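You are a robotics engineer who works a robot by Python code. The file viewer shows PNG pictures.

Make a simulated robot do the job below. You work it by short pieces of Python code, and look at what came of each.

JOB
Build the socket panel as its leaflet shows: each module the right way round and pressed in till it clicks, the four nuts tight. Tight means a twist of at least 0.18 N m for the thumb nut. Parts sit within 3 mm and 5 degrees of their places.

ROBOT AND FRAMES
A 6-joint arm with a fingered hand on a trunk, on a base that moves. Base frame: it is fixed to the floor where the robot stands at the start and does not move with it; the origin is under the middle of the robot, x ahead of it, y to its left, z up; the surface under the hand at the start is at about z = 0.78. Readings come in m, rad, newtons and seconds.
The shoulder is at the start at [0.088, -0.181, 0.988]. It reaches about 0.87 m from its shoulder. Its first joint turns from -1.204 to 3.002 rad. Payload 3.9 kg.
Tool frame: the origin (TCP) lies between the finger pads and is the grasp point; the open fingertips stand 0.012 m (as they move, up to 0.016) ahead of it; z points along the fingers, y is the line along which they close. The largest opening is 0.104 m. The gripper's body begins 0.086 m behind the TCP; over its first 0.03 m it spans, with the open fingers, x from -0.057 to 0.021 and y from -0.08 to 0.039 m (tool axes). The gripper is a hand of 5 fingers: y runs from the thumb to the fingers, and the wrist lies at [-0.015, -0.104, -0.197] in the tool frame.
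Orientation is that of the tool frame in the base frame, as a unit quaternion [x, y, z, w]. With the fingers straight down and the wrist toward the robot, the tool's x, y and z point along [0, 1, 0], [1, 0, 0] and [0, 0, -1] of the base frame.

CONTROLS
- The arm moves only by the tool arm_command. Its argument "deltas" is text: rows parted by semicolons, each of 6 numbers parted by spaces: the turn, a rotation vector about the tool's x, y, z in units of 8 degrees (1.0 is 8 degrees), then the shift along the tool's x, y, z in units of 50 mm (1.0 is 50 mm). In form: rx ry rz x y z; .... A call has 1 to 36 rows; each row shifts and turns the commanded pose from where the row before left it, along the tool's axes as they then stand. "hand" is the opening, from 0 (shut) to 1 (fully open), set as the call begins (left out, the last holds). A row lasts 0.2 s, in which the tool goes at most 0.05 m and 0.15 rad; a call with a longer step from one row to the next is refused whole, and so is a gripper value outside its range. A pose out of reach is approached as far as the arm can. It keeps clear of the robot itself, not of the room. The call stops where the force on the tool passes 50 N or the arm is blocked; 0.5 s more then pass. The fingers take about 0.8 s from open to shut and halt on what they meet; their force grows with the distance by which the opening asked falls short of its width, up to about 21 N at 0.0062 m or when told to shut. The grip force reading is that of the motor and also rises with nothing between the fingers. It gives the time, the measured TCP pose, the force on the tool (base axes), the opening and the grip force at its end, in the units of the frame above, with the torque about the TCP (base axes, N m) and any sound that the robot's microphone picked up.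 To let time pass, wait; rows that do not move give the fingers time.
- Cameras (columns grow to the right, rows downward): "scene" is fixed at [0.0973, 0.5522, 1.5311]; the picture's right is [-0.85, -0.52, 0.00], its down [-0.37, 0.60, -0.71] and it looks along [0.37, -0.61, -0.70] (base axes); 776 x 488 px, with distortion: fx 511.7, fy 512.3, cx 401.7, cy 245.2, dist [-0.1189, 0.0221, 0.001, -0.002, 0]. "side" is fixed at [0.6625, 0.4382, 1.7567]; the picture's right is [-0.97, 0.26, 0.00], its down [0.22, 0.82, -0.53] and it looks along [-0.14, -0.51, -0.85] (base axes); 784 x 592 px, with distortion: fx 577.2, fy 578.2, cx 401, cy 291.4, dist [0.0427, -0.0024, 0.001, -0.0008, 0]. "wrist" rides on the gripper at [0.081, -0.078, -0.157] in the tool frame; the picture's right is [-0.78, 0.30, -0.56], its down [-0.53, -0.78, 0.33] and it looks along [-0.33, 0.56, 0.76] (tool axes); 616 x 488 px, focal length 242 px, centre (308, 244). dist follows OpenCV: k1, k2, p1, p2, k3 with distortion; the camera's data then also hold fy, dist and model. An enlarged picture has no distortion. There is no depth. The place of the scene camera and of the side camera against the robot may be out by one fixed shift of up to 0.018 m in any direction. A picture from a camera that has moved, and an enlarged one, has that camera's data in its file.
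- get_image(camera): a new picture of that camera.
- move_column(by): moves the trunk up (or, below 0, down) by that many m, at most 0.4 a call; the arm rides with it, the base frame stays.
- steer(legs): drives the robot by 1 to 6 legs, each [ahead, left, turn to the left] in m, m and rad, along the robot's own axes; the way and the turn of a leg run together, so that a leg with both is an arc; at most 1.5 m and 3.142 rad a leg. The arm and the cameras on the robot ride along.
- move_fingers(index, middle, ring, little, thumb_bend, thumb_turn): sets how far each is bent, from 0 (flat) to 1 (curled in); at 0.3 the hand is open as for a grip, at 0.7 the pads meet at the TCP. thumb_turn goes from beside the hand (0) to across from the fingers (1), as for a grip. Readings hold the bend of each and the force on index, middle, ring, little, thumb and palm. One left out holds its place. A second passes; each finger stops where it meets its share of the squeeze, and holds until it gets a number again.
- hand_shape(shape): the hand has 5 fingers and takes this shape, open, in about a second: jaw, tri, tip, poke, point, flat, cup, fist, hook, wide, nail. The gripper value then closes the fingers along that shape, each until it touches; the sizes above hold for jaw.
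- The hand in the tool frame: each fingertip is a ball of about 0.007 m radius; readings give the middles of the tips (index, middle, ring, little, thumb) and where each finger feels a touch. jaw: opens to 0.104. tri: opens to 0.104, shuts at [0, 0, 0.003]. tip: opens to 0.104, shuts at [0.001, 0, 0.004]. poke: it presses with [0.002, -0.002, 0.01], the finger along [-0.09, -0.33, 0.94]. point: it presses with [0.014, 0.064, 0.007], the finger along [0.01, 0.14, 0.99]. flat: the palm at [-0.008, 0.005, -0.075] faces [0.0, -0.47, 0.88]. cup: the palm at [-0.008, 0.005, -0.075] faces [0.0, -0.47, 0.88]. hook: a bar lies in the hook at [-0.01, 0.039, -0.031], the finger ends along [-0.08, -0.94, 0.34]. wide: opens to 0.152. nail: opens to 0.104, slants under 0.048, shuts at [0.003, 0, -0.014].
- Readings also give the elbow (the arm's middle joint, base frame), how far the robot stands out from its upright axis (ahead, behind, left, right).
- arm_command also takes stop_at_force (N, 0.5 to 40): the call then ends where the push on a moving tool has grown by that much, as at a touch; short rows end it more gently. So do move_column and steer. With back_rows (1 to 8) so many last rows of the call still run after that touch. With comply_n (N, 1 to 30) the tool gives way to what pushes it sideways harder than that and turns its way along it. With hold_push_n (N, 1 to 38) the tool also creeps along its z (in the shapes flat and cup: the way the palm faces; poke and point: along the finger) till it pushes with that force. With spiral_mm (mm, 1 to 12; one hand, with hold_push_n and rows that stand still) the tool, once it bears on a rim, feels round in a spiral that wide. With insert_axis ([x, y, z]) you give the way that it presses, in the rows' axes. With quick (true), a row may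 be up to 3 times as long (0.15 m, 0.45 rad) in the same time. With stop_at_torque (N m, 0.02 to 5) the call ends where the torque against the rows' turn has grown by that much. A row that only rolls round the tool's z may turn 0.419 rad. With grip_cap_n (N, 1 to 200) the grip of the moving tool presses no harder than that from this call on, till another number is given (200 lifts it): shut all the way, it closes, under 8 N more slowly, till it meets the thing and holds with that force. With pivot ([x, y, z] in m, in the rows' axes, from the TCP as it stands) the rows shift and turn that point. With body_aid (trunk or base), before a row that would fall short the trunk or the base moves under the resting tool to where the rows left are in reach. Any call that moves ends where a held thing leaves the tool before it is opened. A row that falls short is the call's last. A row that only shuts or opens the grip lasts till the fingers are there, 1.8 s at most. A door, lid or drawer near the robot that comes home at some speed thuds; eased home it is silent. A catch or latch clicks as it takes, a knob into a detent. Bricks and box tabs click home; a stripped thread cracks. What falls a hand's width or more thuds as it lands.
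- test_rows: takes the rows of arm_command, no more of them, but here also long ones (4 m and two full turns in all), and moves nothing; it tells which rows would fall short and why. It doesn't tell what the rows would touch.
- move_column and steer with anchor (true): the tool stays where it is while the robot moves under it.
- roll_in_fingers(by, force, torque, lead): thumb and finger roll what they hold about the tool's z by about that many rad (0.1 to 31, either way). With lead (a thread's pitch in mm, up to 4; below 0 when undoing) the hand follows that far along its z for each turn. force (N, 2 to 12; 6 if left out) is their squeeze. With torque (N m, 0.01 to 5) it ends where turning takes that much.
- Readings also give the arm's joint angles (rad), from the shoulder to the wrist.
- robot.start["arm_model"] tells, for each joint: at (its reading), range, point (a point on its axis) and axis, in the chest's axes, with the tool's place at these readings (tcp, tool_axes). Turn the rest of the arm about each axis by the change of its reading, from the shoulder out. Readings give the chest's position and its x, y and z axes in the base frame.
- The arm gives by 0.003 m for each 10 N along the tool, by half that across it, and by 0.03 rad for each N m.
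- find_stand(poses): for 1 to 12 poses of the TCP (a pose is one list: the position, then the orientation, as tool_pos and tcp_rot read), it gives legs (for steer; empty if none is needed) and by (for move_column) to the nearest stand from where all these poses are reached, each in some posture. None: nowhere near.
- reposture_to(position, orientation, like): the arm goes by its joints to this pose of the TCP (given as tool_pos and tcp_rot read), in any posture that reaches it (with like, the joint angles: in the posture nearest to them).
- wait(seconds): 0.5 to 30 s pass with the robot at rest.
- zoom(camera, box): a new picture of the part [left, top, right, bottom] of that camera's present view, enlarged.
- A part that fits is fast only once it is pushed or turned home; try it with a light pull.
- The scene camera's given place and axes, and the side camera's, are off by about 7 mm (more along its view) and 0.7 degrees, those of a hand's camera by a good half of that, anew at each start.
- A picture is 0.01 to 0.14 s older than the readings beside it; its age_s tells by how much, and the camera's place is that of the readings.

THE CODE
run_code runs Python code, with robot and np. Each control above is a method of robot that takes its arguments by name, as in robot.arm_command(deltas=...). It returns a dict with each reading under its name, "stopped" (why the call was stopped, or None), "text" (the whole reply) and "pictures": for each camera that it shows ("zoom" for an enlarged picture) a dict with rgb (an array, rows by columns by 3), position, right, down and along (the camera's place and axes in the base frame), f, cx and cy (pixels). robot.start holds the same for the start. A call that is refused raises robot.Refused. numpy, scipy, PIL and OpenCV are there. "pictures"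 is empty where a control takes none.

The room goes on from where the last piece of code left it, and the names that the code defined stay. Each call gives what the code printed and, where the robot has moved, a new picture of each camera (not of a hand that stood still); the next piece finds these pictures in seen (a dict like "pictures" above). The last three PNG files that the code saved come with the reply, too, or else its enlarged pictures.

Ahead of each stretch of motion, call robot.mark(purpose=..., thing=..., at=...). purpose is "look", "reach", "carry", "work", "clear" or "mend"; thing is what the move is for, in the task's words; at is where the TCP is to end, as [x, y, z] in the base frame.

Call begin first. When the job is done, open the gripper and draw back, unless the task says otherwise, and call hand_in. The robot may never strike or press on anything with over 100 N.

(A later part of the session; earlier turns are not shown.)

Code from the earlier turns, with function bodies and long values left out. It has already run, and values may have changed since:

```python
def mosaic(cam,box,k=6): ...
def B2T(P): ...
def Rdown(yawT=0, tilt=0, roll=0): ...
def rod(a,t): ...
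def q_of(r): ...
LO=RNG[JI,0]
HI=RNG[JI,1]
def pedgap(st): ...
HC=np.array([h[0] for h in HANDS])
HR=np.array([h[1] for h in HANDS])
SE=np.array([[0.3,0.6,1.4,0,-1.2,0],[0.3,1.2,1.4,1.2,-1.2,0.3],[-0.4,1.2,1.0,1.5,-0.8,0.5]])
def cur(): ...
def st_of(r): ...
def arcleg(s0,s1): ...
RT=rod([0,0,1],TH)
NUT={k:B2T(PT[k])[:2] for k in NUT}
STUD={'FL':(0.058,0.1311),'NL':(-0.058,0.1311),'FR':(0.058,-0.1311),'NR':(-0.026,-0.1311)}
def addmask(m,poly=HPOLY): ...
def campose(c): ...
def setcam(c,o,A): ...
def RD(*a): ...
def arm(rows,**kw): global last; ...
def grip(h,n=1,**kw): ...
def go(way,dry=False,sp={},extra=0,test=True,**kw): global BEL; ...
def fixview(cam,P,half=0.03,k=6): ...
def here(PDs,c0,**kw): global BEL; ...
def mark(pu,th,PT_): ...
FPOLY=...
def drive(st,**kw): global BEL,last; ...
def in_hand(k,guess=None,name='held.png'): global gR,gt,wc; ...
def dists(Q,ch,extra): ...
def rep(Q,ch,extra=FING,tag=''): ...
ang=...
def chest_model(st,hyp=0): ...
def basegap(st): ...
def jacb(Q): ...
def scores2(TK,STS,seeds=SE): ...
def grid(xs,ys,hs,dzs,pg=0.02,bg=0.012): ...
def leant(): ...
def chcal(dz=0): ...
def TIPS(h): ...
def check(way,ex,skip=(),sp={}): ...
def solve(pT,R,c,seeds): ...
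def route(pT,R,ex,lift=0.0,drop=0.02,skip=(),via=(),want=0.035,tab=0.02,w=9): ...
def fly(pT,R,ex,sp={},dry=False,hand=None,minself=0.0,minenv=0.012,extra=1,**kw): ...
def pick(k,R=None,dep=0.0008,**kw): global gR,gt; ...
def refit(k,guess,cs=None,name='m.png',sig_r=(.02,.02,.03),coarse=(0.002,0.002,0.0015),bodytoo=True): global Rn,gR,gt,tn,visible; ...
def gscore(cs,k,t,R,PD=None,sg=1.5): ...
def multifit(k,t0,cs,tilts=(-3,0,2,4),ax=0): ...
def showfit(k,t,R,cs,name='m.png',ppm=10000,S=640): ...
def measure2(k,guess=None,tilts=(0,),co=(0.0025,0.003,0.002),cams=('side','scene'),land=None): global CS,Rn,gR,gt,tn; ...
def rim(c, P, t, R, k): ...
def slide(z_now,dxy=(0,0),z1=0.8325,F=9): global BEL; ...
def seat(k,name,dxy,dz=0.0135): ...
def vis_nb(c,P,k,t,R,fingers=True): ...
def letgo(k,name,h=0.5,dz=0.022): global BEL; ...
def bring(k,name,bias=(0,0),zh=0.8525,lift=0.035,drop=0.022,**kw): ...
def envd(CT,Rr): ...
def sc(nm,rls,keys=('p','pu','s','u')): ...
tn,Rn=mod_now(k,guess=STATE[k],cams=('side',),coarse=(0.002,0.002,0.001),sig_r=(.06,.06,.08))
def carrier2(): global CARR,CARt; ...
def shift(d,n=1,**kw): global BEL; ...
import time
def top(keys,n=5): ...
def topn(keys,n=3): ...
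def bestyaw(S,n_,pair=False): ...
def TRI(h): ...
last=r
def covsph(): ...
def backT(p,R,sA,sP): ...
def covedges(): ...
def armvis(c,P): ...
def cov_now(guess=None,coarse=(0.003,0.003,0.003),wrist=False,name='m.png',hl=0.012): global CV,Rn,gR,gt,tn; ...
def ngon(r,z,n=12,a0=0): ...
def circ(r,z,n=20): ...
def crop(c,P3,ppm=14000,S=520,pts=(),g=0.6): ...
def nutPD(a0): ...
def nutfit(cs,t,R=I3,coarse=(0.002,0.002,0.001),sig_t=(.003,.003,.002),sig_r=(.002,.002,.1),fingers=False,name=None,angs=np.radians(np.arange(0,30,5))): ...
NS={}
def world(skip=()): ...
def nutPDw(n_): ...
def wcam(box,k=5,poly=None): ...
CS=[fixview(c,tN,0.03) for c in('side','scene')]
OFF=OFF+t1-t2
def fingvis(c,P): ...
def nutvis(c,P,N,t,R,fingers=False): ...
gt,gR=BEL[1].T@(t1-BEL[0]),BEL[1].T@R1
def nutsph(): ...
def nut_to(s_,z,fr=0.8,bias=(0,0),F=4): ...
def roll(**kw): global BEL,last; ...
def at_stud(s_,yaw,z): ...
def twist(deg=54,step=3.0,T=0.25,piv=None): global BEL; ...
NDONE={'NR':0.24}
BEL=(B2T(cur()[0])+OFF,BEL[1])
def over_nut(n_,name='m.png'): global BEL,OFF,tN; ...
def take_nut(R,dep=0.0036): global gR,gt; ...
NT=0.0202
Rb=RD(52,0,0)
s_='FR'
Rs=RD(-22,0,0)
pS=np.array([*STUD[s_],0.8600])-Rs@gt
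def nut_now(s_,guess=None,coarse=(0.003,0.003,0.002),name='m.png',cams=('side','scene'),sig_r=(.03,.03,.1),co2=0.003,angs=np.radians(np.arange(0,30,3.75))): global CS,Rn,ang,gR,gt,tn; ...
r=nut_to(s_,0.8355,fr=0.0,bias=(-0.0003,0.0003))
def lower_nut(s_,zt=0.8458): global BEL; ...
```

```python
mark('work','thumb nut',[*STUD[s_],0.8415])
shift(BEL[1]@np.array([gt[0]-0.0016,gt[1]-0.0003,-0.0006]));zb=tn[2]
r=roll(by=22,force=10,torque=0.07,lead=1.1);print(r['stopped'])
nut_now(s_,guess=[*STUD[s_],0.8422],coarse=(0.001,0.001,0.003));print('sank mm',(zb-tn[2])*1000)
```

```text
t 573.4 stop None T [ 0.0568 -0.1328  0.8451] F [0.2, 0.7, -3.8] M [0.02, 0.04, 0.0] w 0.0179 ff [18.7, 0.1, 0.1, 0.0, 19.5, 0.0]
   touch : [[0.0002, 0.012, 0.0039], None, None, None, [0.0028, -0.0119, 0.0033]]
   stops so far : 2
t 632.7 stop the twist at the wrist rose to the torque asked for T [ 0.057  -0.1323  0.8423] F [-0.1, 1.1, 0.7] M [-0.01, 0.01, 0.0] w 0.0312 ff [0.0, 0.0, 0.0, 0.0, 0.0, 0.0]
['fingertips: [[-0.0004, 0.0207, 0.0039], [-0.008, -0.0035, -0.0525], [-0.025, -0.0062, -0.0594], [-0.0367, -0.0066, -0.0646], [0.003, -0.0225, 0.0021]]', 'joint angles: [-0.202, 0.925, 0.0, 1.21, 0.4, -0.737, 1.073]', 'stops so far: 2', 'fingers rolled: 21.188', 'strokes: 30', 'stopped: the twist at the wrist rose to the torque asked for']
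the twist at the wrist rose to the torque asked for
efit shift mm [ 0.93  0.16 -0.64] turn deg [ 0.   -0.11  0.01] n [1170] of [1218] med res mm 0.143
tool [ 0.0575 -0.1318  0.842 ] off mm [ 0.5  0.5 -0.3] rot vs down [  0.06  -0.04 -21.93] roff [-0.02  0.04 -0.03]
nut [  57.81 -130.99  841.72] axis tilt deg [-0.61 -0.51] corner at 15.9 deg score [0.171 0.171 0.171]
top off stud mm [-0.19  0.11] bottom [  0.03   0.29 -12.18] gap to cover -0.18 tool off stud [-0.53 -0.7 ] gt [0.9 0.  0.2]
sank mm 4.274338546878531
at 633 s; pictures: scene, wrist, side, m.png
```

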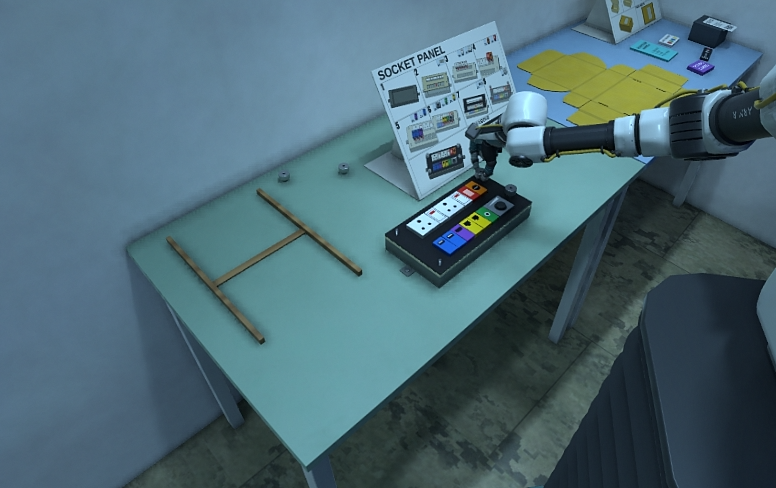

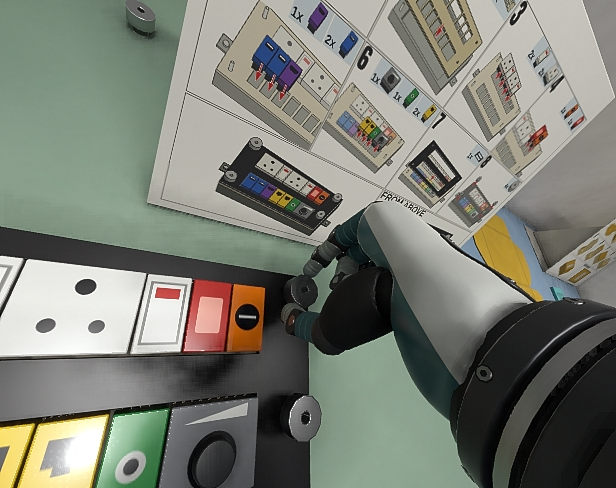

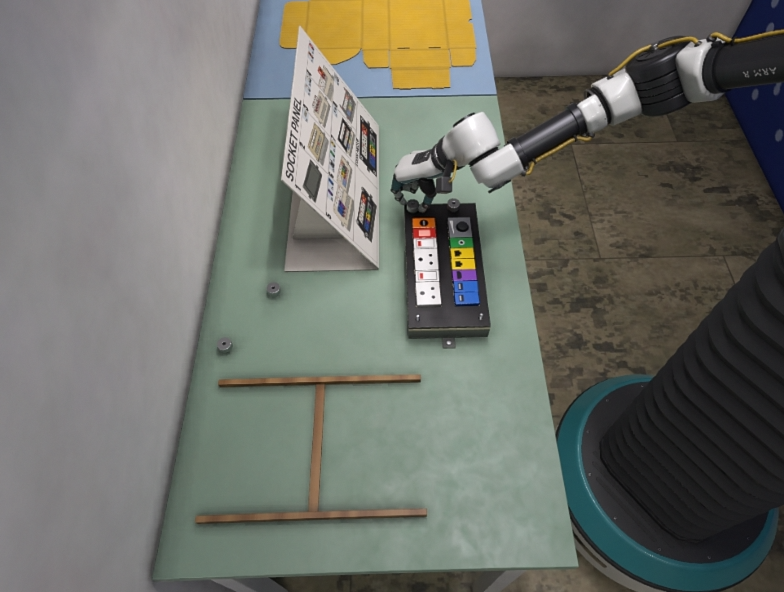

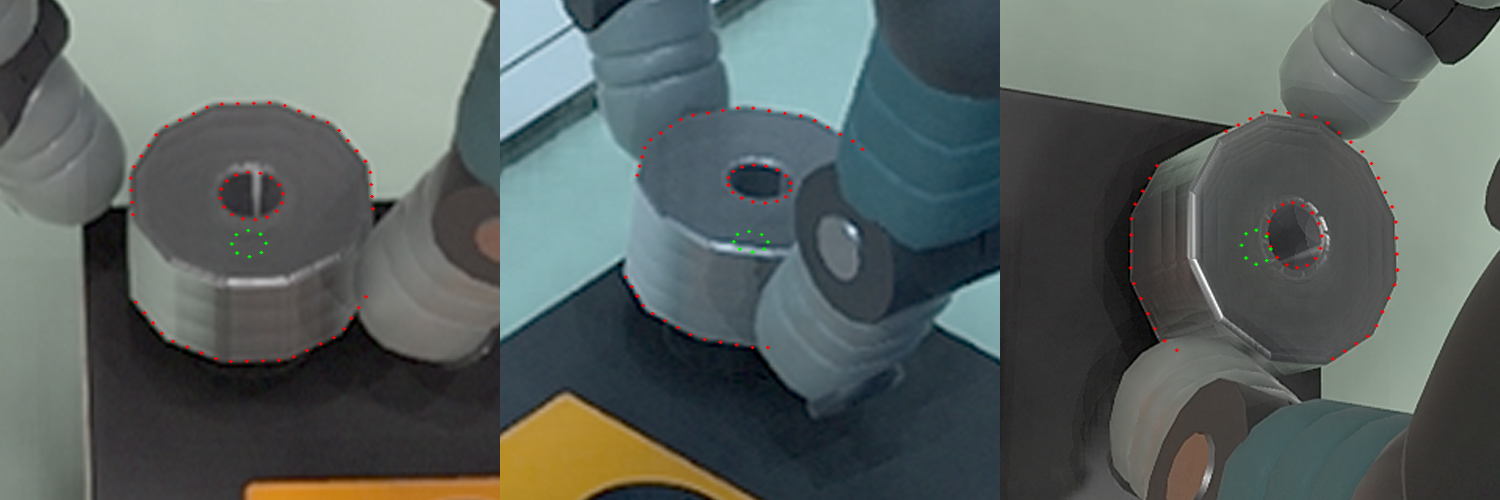

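```python
a0_=ang;grip(0.0,n=2);r=twist(deg=60,piv=[0.0013,0.0003,0.0])
nut_now(s_,guess=tn,coarse=(0.001,0.001,0.001));print(a0_,ang)
```

```text
t 634.2 stop None T [ 0.057  -0.1339  0.8425] F [-1.7, -0.4, -0.7] M [0.03, -0.01, -0.09] w 0.0175 ff [20.5, 0.1, 0.0, 0.0, 20.8, 0.0]
   mean force : [-0.54, -0.05, 0.14]
   touch : [[0.0019, 0.0125, 0.0044], None, None, None, [-0.0006, -0.0127, 0.003]]
   stops so far : 2
   tips [[0.0008, 0.0145, 0.0041], [-0.0095, -0.0043, -0.0551], [0.0001, -0.0177, 0.0032]] gripF 21.4
t 637.5 stop stopped in row 12: the torque grew by the amount asked; the commanded pose is now the measured one T [ 0.0572 -0.1329  0.8418] F [0.0, 0.2, -0.3] M [-0.02, 0.0, 0.3] w 0.0151 ff [23.4, 0.1, 0.0, 0.1, 23.9, 0.0]
   touch : [[0.0028, 0.0112, 0.0043], None, None, None, [-0.0014, -0.014, 0.0027]]
   stops so far : 2
   stopped in row 12 : the torque grew by the amount asked; the commanded pose is now the measured one
turned deg 31.2 torque z 0.3 tips [[0.0038, 0.0144, 0.0047], [-0.0029, -0.0164, 0.0037]]
['stops so far: 2', 'stopped in row 12: the torque grew by the amount asked; the commanded pose is now the measured one']
efit shift mm [ 1.18 -1.14 -0.39] turn deg [0.25 0.06 0.06] n [903] of [939] med res mm 0.159
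tool [ 0.0566 -0.1318  0.8419] off mm [-0.6  1.1  0.1] rot vs down [  0.02  -0.62 -53.3 ] roff [-0.25 -0.03  0.06]
nut [  57.68 -131.    841.58] axis tilt deg [-0.52 -0.58] corner at 7.7 deg score [0.175 0.174 0.174]
top off stud mm [-0.32  0.1 ] bottom [ -0.14   0.3  -12.32] gap to cover -0.32 tool off stud [-1.38 -0.7 ] gt [ 1.3 -0.   0.3]
15.883527836319418 7.749910524271815
at 638 s; pictures: scene, wrist, side, m.png
```

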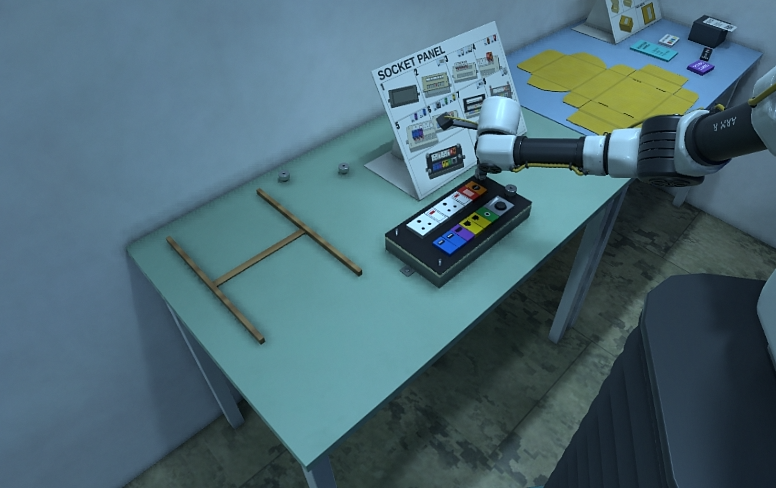

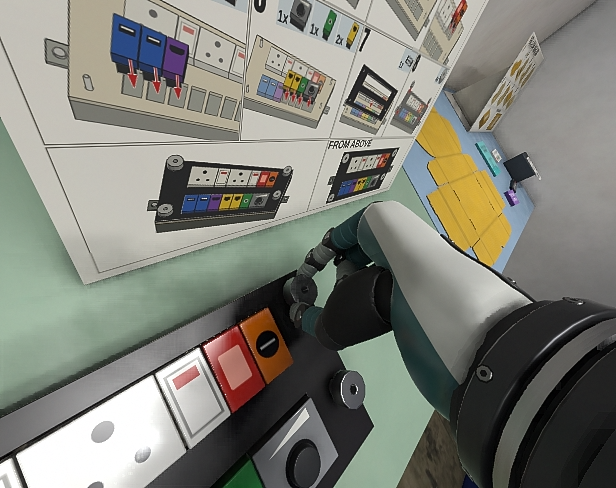

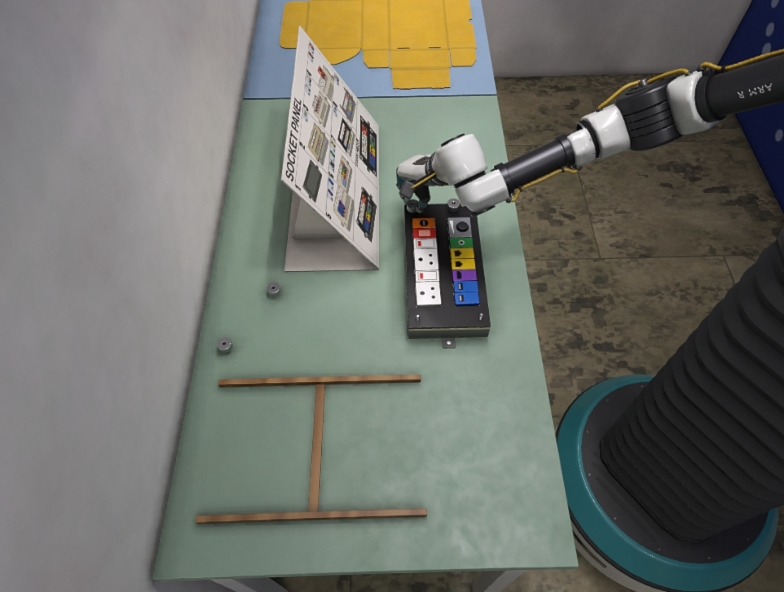

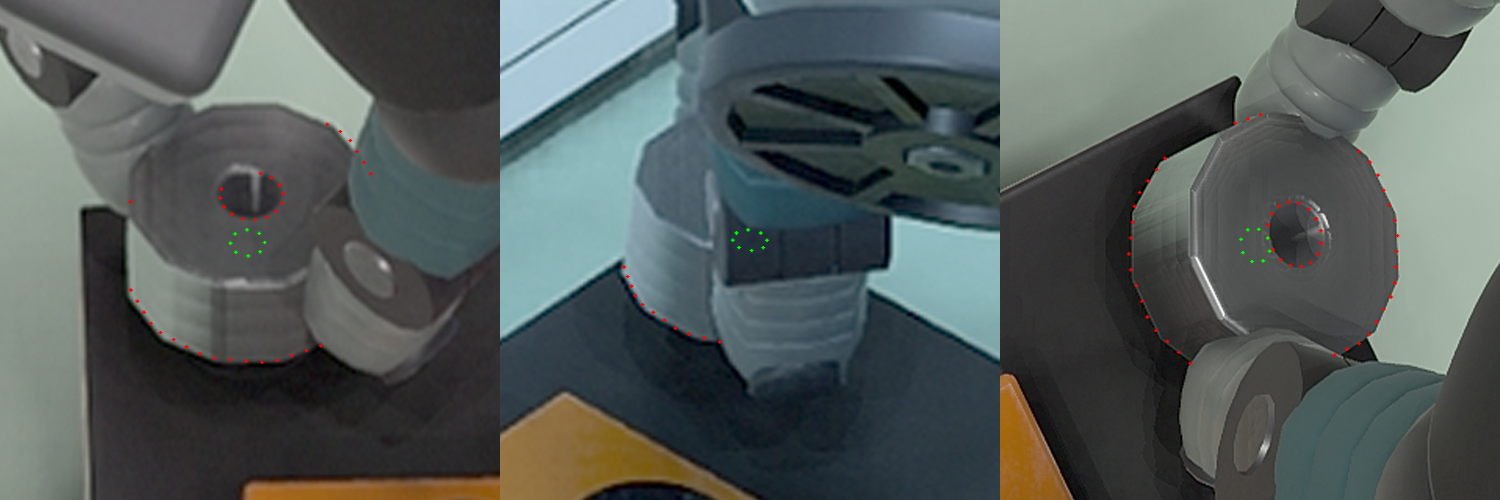

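```python
NDONE['FR']=0.30;del NUT['n3'];mark('clear','thumb nut',BEL[0]+[0,0,0.035])
d=BEL[1].T@np.array([0,0,1.])/0.05
r=arm([np.zeros(6)]+[np.r_[0,0,0,d*x] for x in(0.002,0.006,0.013,0.014)],hand=0.36);BEL=(B2T(cur()[0])+OFF,BEL[1]);leant()
# clearance of the hand alone from wall and leaflet, by heading and lean
HS=np.vstack([HC,[e[0] for e in TIPS(0.36)]]);HRs=np.r_[HR,[e[1] for e in TIPS(0.36)]]
for n_ in('n1','n2'):
    for rl,tl in((0,0),(10,0),(20,0),(-10,0),(-20,0),(0,-8),(0,8)):
        o=[]
        for y_ in range(-90,91,15):
            C=HS@RD(y_,tl,rl).T+np.r_[NUT[n_],0.7977];o.append(int(envd(C,HRs)[:3].min()*1000))
        print(n_,'roll',rl,'tilt',tl,o)
```

```text
t 639.6 stop None T [ 0.0566 -0.1337  0.8783] F [0.2, 0.6, -0.1] M [-0.05, -0.04, -0.02] w 0.0395 ff [0.0, 0.1, 0.0, 0.0, 0.0, 0.0]
   stops so far : 2
['stops so far: 2']
n1 roll 0 tilt 0 [-52, -28, 0, 10, 5, 3, 3, -3, -10, -14, -14, -10, -5]
n1 roll 10 tilt 0 [-22, 0, 24, 15, 9, 5, 3, -5, -14, -20, -21, -19, -21]
n1 roll 20 tilt 0 [7, 29, 28, 20, 13, 7, 3, -7, -18, -24, -27, -30, -41]
n1 roll -10 tilt 0 [-78, -54, -23, 5, 2, 1, 3, -1, -6, -8, -6, -1, 6]
n1 roll -20 tilt 0 [-102, -76, -44, -6, -1, 0, 3, 1, -1, 0, 2, 8, 16]
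n1 roll 0 tilt -8 [-52, -22, 10, 15, 11, 9, 8, 3, -4, -9, -10, -8, -5]
n1 roll 0 tilt 8 [-52, -34, -12, 6, 1, -1, -2, -9, -16, -19, -17, -12, -5]
n2 roll 0 tilt 0 [25, 49, 63, 59, 44, 31, 23, 22, 28, 8, -6, -23, -7]
n2 roll 10 tilt 0 [54, 65, 55, 38, 24, 16, 17, 27, 11, 2, -17, -5, 11]
n2 roll 20 tilt 0 [67, 57, 40, 21, 8, 10, 21, 8, 1, -8, 2, 17, 34]
n2 roll -10 tilt 0 [0, 23, 54, 73, 66, 52, 38, 27, 22, 25, -1, -16, -22]
n2 roll -20 tilt 0 [-24, 1, 33, 71, 76, 74, 58, 41, 27, 18, 11, -16, -21]
n2 roll 0 tilt -8 [25, 55, 68, 62, 46, 28, 14, 11, 19, -7, -17, -21, -1]
n2 roll 0 tilt 8 [25, 43, 57, 54, 45, 38, 35, 35, 40, 27, 12, -12, -12]
at 640 s; pictures: scene, wrist, side
```

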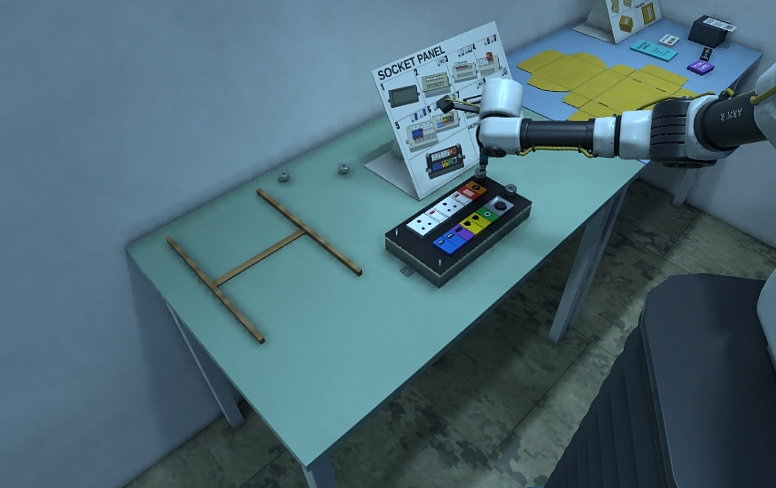

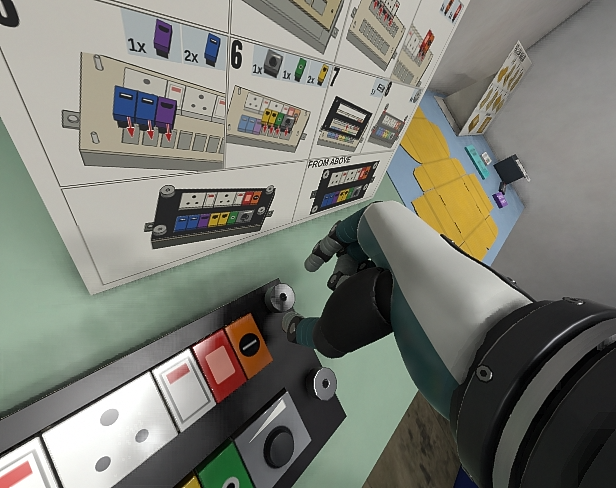

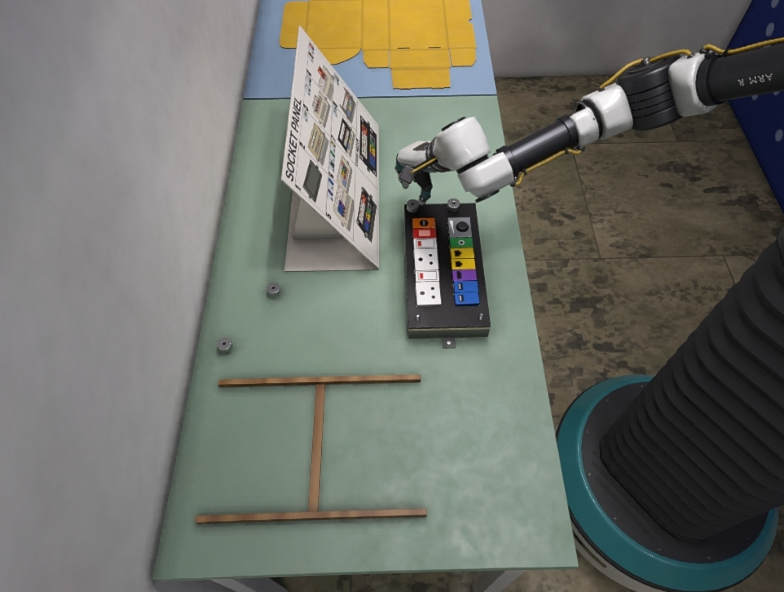

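```python
t0=time.time()
STB=grid(np.arange(-0.47,-0.33,0.02),np.arange(-0.04,0.40,0.04),[0.6,0.8,1.0,1.2,1.4,1.57],[0.12,0.19,0.26,0.334]);print(len(STB))
TKb={}
for y_,rl in((-43,0),(-43,10),(-58,10),(-58,20),(-73,20),(-43,20),(-28,20)):
    TKb[('n1',y_,rl,0)]=((*NUT['n1'],0.798),Rdown(y_,0,rl));TKb[('n1',y_,rl,1)]=((NUT['n1'][0]-0.005,NUT['n1'][1],0.845),Rdown(y_,0,rl))
for y_ in(-75,-60,-45,-30,-15): TKb[('n2',y_)]=((*NUT['n2'],0.798),Rdown(y_,0,0))
for n_ in('FL','NL'):
    for y_ in range(-90,46,15): TKb[(n_,y_)]=((*STUD[n_],0.845),Rdown(y_,0,0))
SB,QB=scores2(TKb,STB);print(time.time()-t0)
def span(n_):
    ys=list(range(-60,46,15));M=np.array([np.min([SB[(n_,y-d_)] for d_ in(0,15,30)],0) for y in ys]);return M.max(0),np.array(ys)[M.argmax(0)]
BB={'n2':bestyaw(SB,'n2'),'FL':span('FL'),'NL':span('NL')}
for y_,rl in((-43,0),(-43,10),(-58,10),(-58,20),(-73,20),(-43,20),(-28,20)):
    a=np.minimum(SB[('n1',y_,rl,0)],SB[('n1',y_,rl,1)]);print('n1',y_,rl,a.max().round(3))
    for keys in(['n2','FL','NL'],['FL'],['NL']):
        m=np.min([a+(a.max()<0.03)*(0.03-a.max())]+[BB[q][0] for q in keys],0);i=m.argmax();print('    ',keys,STB[i].round(3),m[i].round(3),a[i].round(3),{q:(float(v[0][i].round(3)),int(v[1][i])) for q,v in BB.items()},'ped %.3f base %.3f'%(pedgap(STB[i]).min(),basegap(STB[i]).min()))
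```

```text
980
27.2479989528656
n1 -43 0 0.015
     ['n2', 'FL', 'NL'] [-0.39  0.04  1.4   0.26] -0.005 0.014 {'n2': (0.03, -75), 'FL': (-0.005, 0), 'NL': (-0.004, 45)} ped 0.024 base 0.198
     ['FL'] [-0.37   0.08   1.57   0.334] 0.011 0.015 {'n2': (0.038, -75), 'FL': (0.011, -15), 'NL': (-0.017, 0)} ped 0.030 base 0.154
     ['NL'] [-0.39   0.16   1.57   0.334] 0.003 0.0 {'n2': (0.035, -75), 'FL': (-1.0, -60), 'NL': (0.003, -30)} ped 0.050 base 0.098
n1 -43 10 0.023
     ['n2', 'FL', 'NL'] [-0.39   0.04   1.57   0.334] 0.008 0.002 {'n2': (0.045, -45), 'FL': (0.016, -15), 'NL': (0.008, 30)} ped 0.050 base 0.198
     ['FL'] [-0.37   0.     1.57   0.334] 0.023 0.018 {'n2': (0.046, -45), 'FL': (0.023, 15), 'NL': (-0.01, 45)} ped 0.030 base 0.222
     ['NL'] [-0.39   0.12   1.57   0.334] 0.01 0.023 {'n2': (0.035, -75), 'FL': (-1.0, -60), 'NL': (0.01, -15)} ped 0.050 base 0.131
n1 -58 10 0.034
     ['n2', 'FL', 'NL'] [-0.39  0.04  1.4   0.26] -0.005 0.022 {'n2': (0.03, -75), 'FL': (-0.005, 0), 'NL': (-0.004, 45)} ped 0.024 base 0.198
     ['FL'] [-0.37   0.08   1.57   0.334] 0.011 0.023 {'n2': (0.038, -75), 'FL': (0.011, -15), 'NL': (-0.017, 0)} ped 0.030 base 0.154
     ['NL'] [-0.39   0.16   1.57   0.334] 0.003 0.017 {'n2': (0.035, -75), 'FL': (-1.0, -60), 'NL': (0.003, -30)} ped 0.050 base 0.098
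n1 -58 20 0.041
     ['n2', 'FL', 'NL'] [-0.39   0.04   1.57   0.334] 0.008 0.011 {'n2': (0.045, -45), 'FL': (0.016, -15), 'NL': (0.008, 30)} ped 0.050 base 0.198
     ['FL'] [-0.37   0.     1.57   0.334] 0.02 0.02 {'n2': (0.046, -45), 'FL': (0.023, 15), 'NL': (-0.01, 45)} ped 0.030 base 0.222
     ['NL'] [-0.39   0.12   1.57   0.334] 0.01 0.034 {'n2': (0.035, -75), 'FL': (-1.0, -60), 'NL': (0.01, -15)} ped 0.050 base 0.131
n1 -73 20 0.041
     ['n2', 'FL', 'NL'] [-0.39   0.16   1.4    0.334] 0.0 0.002 {'n2': (0.042, -60), 'FL': (0.0, -30), 'NL': (0.009, -15)} ped 0.024 base 0.098
     ['FL'] [-0.37   0.08   1.57   0.334] 0.011 0.022 {'n2': (0.038, -75), 'FL': (0.011, -15), 'NL': (-0.017, 0)} ped 0.030 base 0.154
     ['NL'] [-0.39   0.16   1.57   0.334] 0.003 0.019 {'n2': (0.035, -75), 'FL': (-1.0, -60), 'NL': (0.003, -30)} ped 0.050 base 0.098
n1 -43 20 0.03
     ['n2', 'FL', 'NL'] [-0.39   0.     1.57   0.334] 0.016 0.021 {'n2': (0.048, -30), 'FL': (0.022, 0), 'NL': (0.016, 45)} ped 0.050 base 0.231
     ['FL'] [-0.37  -0.04   1.57   0.334] 0.027 0.027 {'n2': (0.048, -30), 'FL': (0.035, 15), 'NL': (-0.038, 45)} ped 0.030 base 0.186
     ['NL'] [-0.41   0.12   1.4    0.334] 0.018 0.022 {'n2': (0.047, -30), 'FL': (0.015, -30), 'NL': (0.018, -15)} ped 0.044 base 0.142
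n1 -28 20 0.019
     ['n2', 'FL', 'NL'] [-0.41   0.04   1.57   0.334] 0.02 0.019 {'n2': (0.042, -45), 'FL': (0.02, -15), 'NL': (0.022, 0)} ped 0.070 base 0.209
     ['FL'] [-0.39   0.     1.4    0.334] 0.03 0.019 {'n2': (0.05, -45), 'FL': (0.047, 15), 'NL': (-0.037, 45)} ped 0.024 base 0.231
     ['NL'] [-0.41   0.04   1.57   0.334] 0.022 0.019 {'n2': (0.042, -45), 'FL': (0.02, -15), 'NL': (0.022, 0)} ped 0.070 base 0.209
at 640 s; pictures: none, as the robot has not moved
```

```python
s0=st_of(last);W_=np.array([1,1,0.3,1.5])
STC=grid(np.arange(-0.51,-0.38,0.015),np.arange(-0.10,0.40,0.03),[0.5,0.65,0.8,0.95,1.1,1.25,1.4,1.57],[0.26,0.334]);print(len(STC))
TKc2={q:v for q,v in TKb.items() if q[0]!='n1'};SC_,QC_=scores2(TKc2,STC)
def span2(S,n_):
    ys=list(range(-60,46,15));M=np.array([np.min([S[(n_,y-d_)] for d_ in(0,15,30)],0) for y in ys]);return M.max(0),np.array(ys)[M.argmax(0)]
BC={'n2':bestyaw(SC_,'n2'),'FL':span2(SC_,'FL'),'NL':span2(SC_,'NL')};mC=np.min([v[0] for v in BC.values()],0)
for i in np.argsort(-mC)[:10]: print('C',STC[i].round(3),mC[i].round(3),{q:(float(v[0][i].round(3)),int(v[1][i])) for q,v in BC.items()},'ped %.3f base %.3f'%(pedgap(STC[i]).min(),basegap(STC[i]).min()))
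for y_,rl in((-43,0),(-58,10),(-58,20),(-73,20),(-43,20)):
    a=np.minimum(SB[('n1',y_,rl,0)],SB[('n1',y_,rl,1)])
    for dz in(0.26,0.334):
        ok=np.where((a>=a.max()*0.85)&(np.abs(STB[:,3]-dz)<0.01))[0];print('D',y_,rl,dz,[STB[i][:3].round(2).tolist() for i in ok][:12])
```

```text
1902
C [-0.42  -0.07   1.57   0.334] 0.042 {'n2': (0.042, -30), 'FL': (0.042, 15), 'NL': (0.042, 45)} ped 0.080 base 0.186
C [-0.42  -0.1    1.57   0.334] 0.038 {'n2': (0.039, -30), 'FL': (0.05, 30), 'NL': (0.038, 45)} ped 0.080 base 0.162
C [-0.435 -0.07   1.57   0.334] 0.036 {'n2': (0.036, -30), 'FL': (0.046, 15), 'NL': (0.05, 30)} ped 0.095 base 0.195
C [-0.45   0.02   1.4    0.334] 0.035 {'n2': (0.035, -30), 'FL': (0.035, 0), 'NL': (0.037, 30)} ped 0.084 base 0.247
C [-0.45   0.11   1.25   0.334] 0.034 {'n2': (0.036, -30), 'FL': (0.034, 0), 'NL': (0.034, 0)} ped 0.066 base 0.175
C [-0.435 -0.01   1.4    0.334] 0.034 {'n2': (0.041, -30), 'FL': (0.052, 15), 'NL': (0.034, 45)} ped 0.069 base 0.245
C [-0.45   0.05   1.4    0.334] 0.033 {'n2': (0.037, -30), 'FL': (0.033, 0), 'NL': (0.035, 15)} ped 0.084 base 0.222
C [-0.45   0.05   1.25   0.334] 0.032 {'n2': (0.032, -30), 'FL': (0.055, 15), 'NL': (0.035, 45)} ped 0.066 base 0.222
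C [-0.435  0.14   0.95   0.334] 0.031 {'n2': (0.032, -30), 'FL': (0.067, 15), 'NL': (0.031, 45)} ped 0.029 base 0.143
C [-0.45  -0.01   1.4    0.334] 0.031 {'n2': (0.031, -30), 'FL': (0.051, 15), 'NL': (0.041, 45)} ped 0.084 base 0.253
D -43 0 0.26 [[-0.41, 0.08, 1.57], [-0.41, 0.12, 1.4], [-0.41, 0.16, 1.4], [-0.41, 0.2, 1.2], [-0.41, 0.24, 1.2], [-0.41, 0.28, 1.2], [-0.39, 0.04, 1.4], [-0.39, 0.04, 1.57], [-0.39, 0.08, 1.4], [-0.39, 0.12, 1.4], [-0.37, -0.04, 1.57], [-0.37, 0.0, 1.57]]
D -43 0 0.334 [[-0.37, 0.08, 1.57], [-0.37, 0.12, 1.57], [-0.37, 0.16, 1.57]]
D -58 10 0.26 [[-0.41, 0.24, 1.2], [-0.39, 0.08, 1.4]]
D -58 10 0.334 [[-0.37, 0.12, 1.57]]
D -58 20 0.26 [[-0.41, 0.12, 1.2], [-0.41, 0.16, 1.2], [-0.41, 0.2, 1.2], [-0.39, 0.04, 1.4]]
D -58 20 0.334 [[-0.39, 0.2, 1.4], [-0.39, 0.24, 1.4]]
D -73 20 0.26 []
D -73 20 0.334 []
D -43 20 0.26 [[-0.45, 0.12, 1.4], [-0.43, 0.0, 1.57], [-0.43, 0.04, 1.4], [-0.43, 0.08, 1.4], [-0.43, 0.12, 1.2], [-0.43, 0.16, 1.2], [-0.43, 0.2, 1.0], [-0.43, 0.2, 1.2], [-0.43, 0.24, 1.0], [-0.43, 0.24, 1.2], [-0.43, 0.28, 1.0], [-0.43, 0.32, 1.0]]
D -43 20 0.334 [[-0.41, 0.12, 1.57], [-0.41, 0.16, 1.4], [-0.41, 0.16, 1.57], [-0.41, 0.2, 1.4], [-0.39, 0.04, 1.57], [-0.39, 0.08, 1.4], [-0.39, 0.08, 1.57], [-0.39, 0.12, 1.4], [-0.39, 0.12, 1.57], [-0.39, 0.16, 1.4], [-0.39, 0.2, 1.4], [-0.39, 0.24, 1.4]]
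at 640 s; pictures: none, as the robot has not moved
```

```python
t0=time.time()
STE=grid(np.arange(-0.46,-0.385,0.01),np.arange(-0.10,0.20,0.02),[1.2,1.3,1.4,1.5,1.57,1.65],[0.30,0.334],pg=0.03);print(len(STE))
SE1,_=scores2(TKc2,STE);BE={'n2':bestyaw(SE1,'n2'),'FL':span2(SE1,'FL'),'NL':span2(SE1,'NL')};mE=np.min([v[0] for v in BE.values()],0)
keep=mE>0.022;STE2=STE[keep];print(keep.sum())
OP=[(y_,tl,rl) for y_ in(-58,-43,-28,-13) for tl in(0,-8) for rl in(20,30,40)];TKd={}
for o in OP: TKd[(*o,0)]=((*NUT['n1'],0.798),Rdown(*o));TKd[(*o,1)]=((NUT['n1'][0]-0.005,NUT['n1'][1],0.845),Rdown(*o))
SE2,QE2=scores2(TKd,STE2);print(time.time()-t0)
for o in OP:
    a=np.minimum(SE2[(*o,0)],SE2[(*o,1)]);m=np.minimum(a,mE[keep]);i=m.argmax()
    if m[i]>0.02: print(o,STE2[i].round(3),m[i].round(3),'n1',a[i].round(3),{q:(float(v[0][keep][i].round(3)),int(v[1][keep][i])) for q,v in BE.items()},'ped %.3f'%pedgap(STE2[i]).min())
```

```text
1312
208
22.112661600112915
(-43, 0, 30) [-0.4   -0.02   1.65   0.334] 0.022 n1 0.022 {'n2': (0.042, -45), 'FL': (0.023, 0), 'NL': (0.022, 30)} ped 0.036
(-28, 0, 30) [-0.4  -0.1   1.65  0.3 ] 0.023 n1 0.023 {'n2': (0.037, -30), 'FL': (0.023, 15), 'NL': (0.031, 45)} ped 0.036
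(-28, -8, 20) [-0.4   -0.02   1.65   0.334] 0.021 n1 0.021 {'n2': (0.042, -45), 'FL': (0.023, 0), 'NL': (0.022, 30)} ped 0.036
(-28, -8, 30) [-0.4  -0.1   1.65  0.3 ] 0.023 n1 0.025 {'n2': (0.037, -30), 'FL': (0.023, 15), 'NL': (0.031, 45)} ped 0.036
at 640 s; pictures: none, as the robot has not moved
```

```python
STD=grid(np.arange(-0.43,-0.375,0.01),np.arange(0.04,0.30,0.02),[1.2,1.3,1.4,1.5,1.57],[0.334],pg=0.035,bg=0.04);print(len(STD))
OP=[(y_,tl,rl) for y_ in(-58,-43,-28) for tl in(0,-6) for rl in(10,20,30)];TKd={}
for o in OP: TKd[(*o,0)]=((*NUT['n1'],0.798),Rdown(*o));TKd[(*o,1)]=((NUT['n1'][0]-0.005,NUT['n1'][1],0.845),Rdown(*o))
SD,QD=scores2(TKd,STD)
for o in OP:
    a=np.minimum(SD[(*o,0)],SD[(*o,1)]);i=(np.minimum(a,0.032)-0.02*np.linalg.norm((STD-[-0.45,0.08,1.3,0.334])*W_,axis=1)).argmax()
    if a[i]>0.02: q=QD[(*o,0)][i];print(o,STD[i].round(3),a[i].round(3),q.round(2),'smin %.3f'%jacb(q[None])[1][0],'wall %.3f'%envd(HS@RD(*o).T+np.r_[NUT['n1'],0.7977],HRs)[2].min(),'ped %.3f base %.3f'%(pedgap(STD[i]).min(),basegap(STD[i]).min()))
for i in np.argsort(-mE)[:8]: print('C',STE[i].round(3),mE[i].round(3),{q:(float(v[0][i].round(3)),int(v[1][i])) for q,v in BE.items()})
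```

```text
201
(-58, 0, 10) [-0.38   0.16   1.57   0.334] 0.028 [-0.38  0.94  0.72  0.62 -0.94  2.25] smin 0.035 wall 0.023 ped 0.040 base 0.092
(-58, 0, 20) [-0.39   0.12   1.5    0.334] 0.033 [-0.18  0.86  0.69  0.31 -0.9   2.39] smin 0.041 wall 0.028 ped 0.039 base 0.131
(-58, 0, 30) [-0.41   0.12   1.4    0.334] 0.023 [ 0.07  0.77  0.47 -0.04 -0.7   2.5 ] smin 0.029 wall 0.026 ped 0.044 base 0.142
(-58, -6, 10) [-0.38   0.2    1.57   0.334] 0.031 [-0.46  0.92  0.73  0.52 -0.94  2.34] smin 0.038 wall 0.025 ped 0.040 base 0.061
(-58, -6, 20) [-0.39   0.14   1.5    0.334] 0.033 [-0.19  0.84  0.67  0.18 -0.93  2.45] smin 0.041 wall 0.027 ped 0.039 base 0.114
(-58, -6, 30) [-0.4    0.1    1.5    0.334] 0.025 [-0.08  0.78  0.56 -0.07 -0.82  2.65] smin 0.037 wall 0.026 ped 0.049 base 0.153
(-43, 0, 10) [-0.39   0.1    1.5    0.334] 0.023 [-0.08  0.87  0.61  0.36 -0.85  1.97] smin 0.031 wall 0.015 ped 0.039 base 0.147
(-43, 0, 20) [-0.4    0.08   1.5    0.334] 0.03 [-0.13  0.85  0.63  0.25 -0.71  2.19] smin 0.039 wall 0.020 ped 0.049 base 0.169
(-43, 0, 30) [-0.41   0.08   1.4    0.334] 0.023 [ 0.04  0.77  0.5  -0.06 -0.53  2.36] smin 0.034 wall 0.021 ped 0.044 base 0.175
(-43, -6, 10) [-0.39   0.12   1.5    0.334] 0.028 [-0.15  0.86  0.65  0.23 -0.87  2.1 ] smin 0.039 wall 0.018 ped 0.039 base 0.131
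(-43, -6, 20) [-0.4    0.1    1.5    0.334] 0.035 [-0.18  0.83  0.65  0.09 -0.74  2.32] smin 0.044 wall 0.021 ped 0.049 base 0.153
(-43, -6, 30) [-0.41   0.1    1.4    0.334] 0.025 [-0.01  0.76  0.5  -0.26 -0.54  2.53] smin 0.035 wall 0.020 ped 0.044 base 0.159
(-28, 0, 30) [-0.41   0.08   1.4    0.334] 0.023 [-0.03  0.8   0.49  0.04 -0.27  2.14] smin 0.030 wall 0.014 ped 0.044 base 0.175
(-28, -6, 20) [-0.41   0.08   1.4    0.334] 0.025 [ 0.05  0.78  0.48 -0.06 -0.47  2.03] smin 0.032 wall 0.015 ped 0.044 base 0.175
(-28, -6, 30) [-0.4    0.06   1.5    0.334] 0.025 [-0.25  0.81  0.58 -0.33 -0.35  2.67] smin 0.033 wall 0.016 ped 0.049 base 0.186
C [-0.42  -0.06   1.57   0.334] 0.042 {'n2': (0.043, -30), 'FL': (0.043, 15), 'NL': (0.042, 45)}
C [-0.43  -0.04   1.5    0.334] 0.041 {'n2': (0.041, -30), 'FL': (0.048, 15), 'NL': (0.042, 45)}
C [-0.42  -0.08   1.57   0.334] 0.04 {'n2': (0.041, -30), 'FL': (0.04, 15), 'NL': (0.041, 45)}
C [-0.43  -0.06   1.57   0.334] 0.039 {'n2': (0.039, -30), 'FL': (0.043, 15), 'NL': (0.044, 30)}
C [-0.42  -0.1    1.65   0.334] 0.039 {'n2': (0.039, -30), 'FL': (0.041, 15), 'NL': (0.048, 45)}
C [-0.43  -0.06   1.5    0.334] 0.039 {'n2': (0.039, -30), 'FL': (0.045, 30), 'NL': (0.039, 45)}
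C [-0.41  -0.08   1.65   0.334] 0.038 {'n2': (0.044, -30), 'FL': (0.038, 15), 'NL': (0.04, 45)}
C [-0.42  -0.1    1.57   0.334] 0.038 {'n2': (0.039, -30), 'FL': (0.05, 30), 'NL': (0.038, 45)}
at 640 s; pictures: none, as the robot has not moved
```

```python
D_=np.array([-0.397,0.115,1.5,0.334]);C_st=np.array([-0.43,-0.04,1.5,0.334]);s0=st_of(last);c=chcal()
def stances(s0,s1,n=15):
    leg=arcleg(s0,s1);out=[]
    for t in np.linspace(0,1,n):
        th=leg[2]*t;k_=1 if abs(th)<1e-6 else np.sin(th/2)/(th/2);d=rod([0,0,1],s0[2]+th/2)[:2,:2]@np.array(leg[:2])*t*k_;out.append((s0[0]+d[0],s0[1]+d[1],s0[2]+th,s0[3]))
    return out
SS=stances(s0,D_);CH=[chest_model(s) for s in SS];print('ped',min(pedgap(s).min() for s in SS),'base',min(basegap(s).min() for s in SS));res=[]
for x in np.arange(-0.2,0.08,0.04):
    for y in np.arange(-0.2,0.16,0.04):
        for yw in(-90,-70,-50):
            try: q=solve(np.array([x,y,0.885]),RD(yw,0,0),c,[q_of(last)])
            except AssertionError: continue
            o=[dists(q[None],ch,TIPS(0.38)) for ch in CH];e=min(a[0].min() for a in o);sf=o[0][2].min();pe=o[-1][3][0]
            res.append((e,sf,jacb(q[None])[1][0],x,y,yw,np.linalg.norm([x-BEL[0][0],y-BEL[0][1]]),np.linalg.norm(pe[:2]-NUT['n1']),*pe[:2],np.minimum(q-LO,HI-q).min()))
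res=np.array(res);ok=(res[:,0]>0.05)&(res[:,1]>0.03)&(res[:,2]>0.04)&(res[:,10]>0.2);R_=res[ok];print(R_[np.argsort(R_[:,6]+R_[:,7])[:8]].round(3))
```

```text
ped 0.04554701242392856 base 0.138794595769087
[[  0.052   0.217   0.041  -0.08   -0.12  -90.      0.137   0.238   0.213   0.286   0.315]
 [  0.061   0.22    0.043  -0.04   -0.08  -50.      0.109   0.276   0.208   0.342   0.618]
 [  0.063   0.198   0.06   -0.04   -0.08  -70.      0.109   0.276   0.208   0.342   0.396]
 [  0.054   0.149   0.075   0.04   -0.04  -90.      0.094   0.328   0.229   0.429   0.28 ]
 [  0.081   0.211   0.044  -0.08   -0.08  -70.      0.146   0.278   0.182   0.311   0.405]
 [  0.07    0.164   0.082   0.     -0.04  -70.      0.108   0.319   0.203   0.398   0.346]
 [  0.069   0.185   0.076   0.     -0.04  -50.      0.108   0.319   0.203   0.398   0.569]
 [  0.092   0.172   0.073  -0.04   -0.04  -70.      0.133   0.316   0.177   0.368   0.297]]
at 640 s; pictures: none, as the robot has not moved
```

```python
n_='n1';tN=np.r_[NS[n_][0][:2],0.7977];mark('reach','thumb nut',tN+[0,0,0.0005])
way=[(np.array([-0.05,-0.08,0.886]),RD(-72,0,0))];check(way,TIPS(0.38));r=go(way,hand=0.36);leant();assert r['stopped'] is None
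r=drive(tuple(D_));leant();print(pedgap(st_of(last)).min())
```

```text
env 0.081 at 0.00 sph 43 table 0.027 self 0.198 jm 0.37 q2max 0.90 q4min 1.25 |q6|min 1.21 len 0.12
{'red': (0.038, 0.28), 'orange': (0.034, 0.0), 'dim': (0.038, 0.4)}
smin 0.057 det -2.33
rows 6 ikerr 0.0000 clear board/wedge/wall/table [0.107 0.128 0.38  0.122] self 0.198 jmargin 0.37 maxdq 0.13 |q6|min 1.25 qend [-0.3   0.87  1.7   0.26 -1.63  2.03]
t 641.8 stop None T [-0.0491 -0.0801  0.8842] F [0.1, -0.4, -0.2] M [0.01, -0.01, 0.04] w 0.0395 ff [0.0, 0.1, 0.1, 0.0, 0.0, 0.1]
   stops so far : 2
   read-bel mm [ 0.3  1.  -1.7] deg [ 0.28 -0.16 -0.76]
['stops so far: 2']
sweep min [0.077 0.131 0.217 0.132 0.046 0.139] tcp path [[-0.053, -0.076, 0.889], [0.072, 0.035, 0.889], [0.159, 0.176, 0.889], [0.202, 0.336, 0.889]]
t 644.9 stop None T [0.2115 0.3323 0.8838] F [-0.2, 0.0, 0.5] M [-0.01, -0.01, 0.0] w 0.0395 ff [0.0, 0.1, 0.0, 0.0, 0.1, 0.0]
stance [-0.3879  0.1124  1.5019  0.334 ]
['stops so far: 2']
0.03678875214155203
at 645 s; pictures: scene, wrist, side
```

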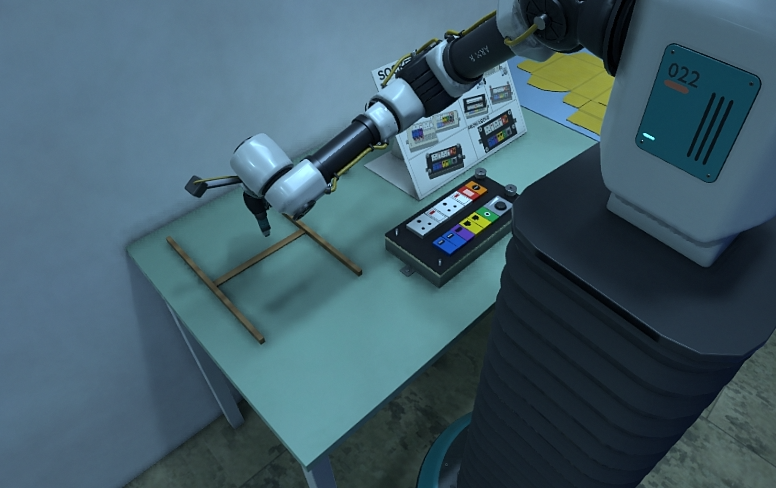

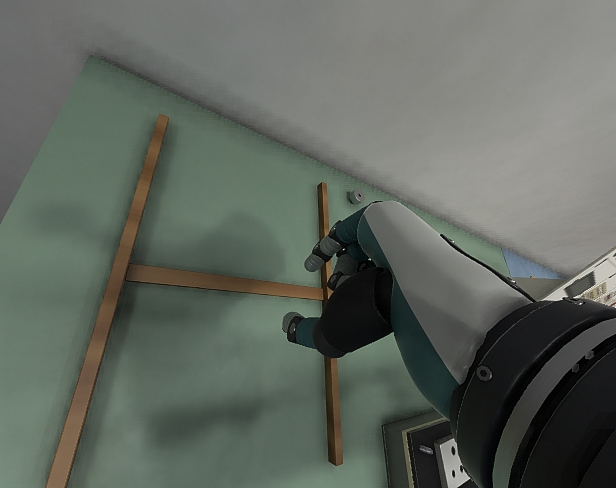

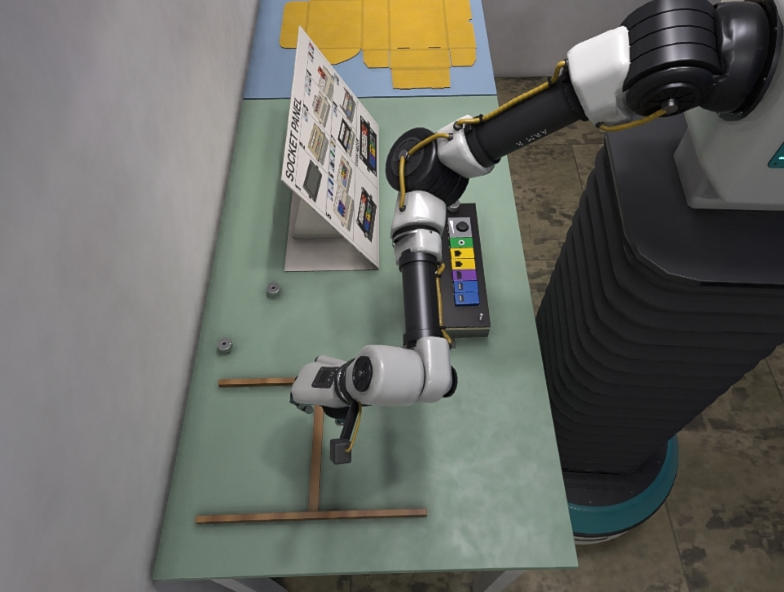

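```python
OFF=np.array([0,0.001,0.0]);BEL=(B2T(cur()[0])+OFF,RT.T@cur()[1]);c=chcal()
for o in[(-44,0,0),(-46,0,10),(-50,0,12),(-46,0,18),(-50,0,18),(-46,0,24)]:
    try:
        Qq=np.array([solve(tN+[0,0,h],RD(*o),c,[q_of(last),*SE]) for h in(-0.002,0.035,0.06)]);print(o,Qq[0].round(2),jacb(Qq)[1].round(3),end=' ');rep(Qq,c,TIPS(0.36))
    except AssertionError: print(o,'no')
Rb=RD(-50,0,16);r=fly(tN+[-0.006,0,0.032],Rb,TIPS(0.36),hand=0.36,lift=0.0,drop=0.012,dry=True)
```

```text
(-44, 0, 0) no
(-46, 0, 10) [-0.14  0.89  0.66  0.39 -0.9   2.03] [0.035 0.046 0.04 ]  env 0.012 at 0.22 sph 34 table -0.034 self 0.200 jm 0.57 q2max 1.15 q4min 0.66 |q6|min 0.90 len 0.06
(-50, 0, 12) [-0.13  0.88  0.65  0.37 -0.92  2.11] [0.035 0.046 0.041]  env 0.015 at 0.22 sph 34 table -0.034 self 0.199 jm 0.59 q2max 1.13 q4min 0.65 |q6|min 0.92 len 0.06
(-46, 0, 18) [-0.32  0.9   0.81  0.33 -0.81  2.3 ] [0.05  0.053 0.041]  env 0.017 at 0.22 sph 36 table -0.034 self 0.201 jm 0.39 q2max 1.18 q4min 0.81 |q6|min 0.81 len 0.06
(-50, 0, 18) [-0.27  0.89  0.78  0.33 -0.86  2.31] [0.048 0.052 0.043]  env 0.019 at 0.22 sph 36 table -0.034 self 0.200 jm 0.43 q2max 1.16 q4min 0.78 |q6|min 0.86 len 0.06
(-46, 0, 24) [-0.4   0.89  0.86  0.23 -0.73  2.5 ] [0.058 0.058 0.043]  env 0.018 at 0.22 sph 43 table -0.033 self 0.200 jm 0.20 q2max 1.17 q4min 0.86 |q6|min 0.73 len 0.06
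 env 0.028 at 0.98 sph 34 table 0.000 self 0.198 jm 0.36 q2max 1.10 q4min 1.03 |q6|min 0.97 len 0.28
{}
smin 0.047
rows 11 ikerr 0.0000 clear board/wedge/wall/table [0.125 0.186 0.028 0.064] self 0.201 jmargin 0.38 maxdq 0.09 |q6|min 0.97 qend [-0.49  1.03  1.03  0.49 -0.97  2.41]
 env 0.028 at 0.91 sph 34 table 0.000 self 0.198 jm 0.36 q2max 1.10 q4min 1.03 |q6|min 0.97 len 0.28
12 every row is in reach
at 645 s; pictures: scene, wrist, side
```

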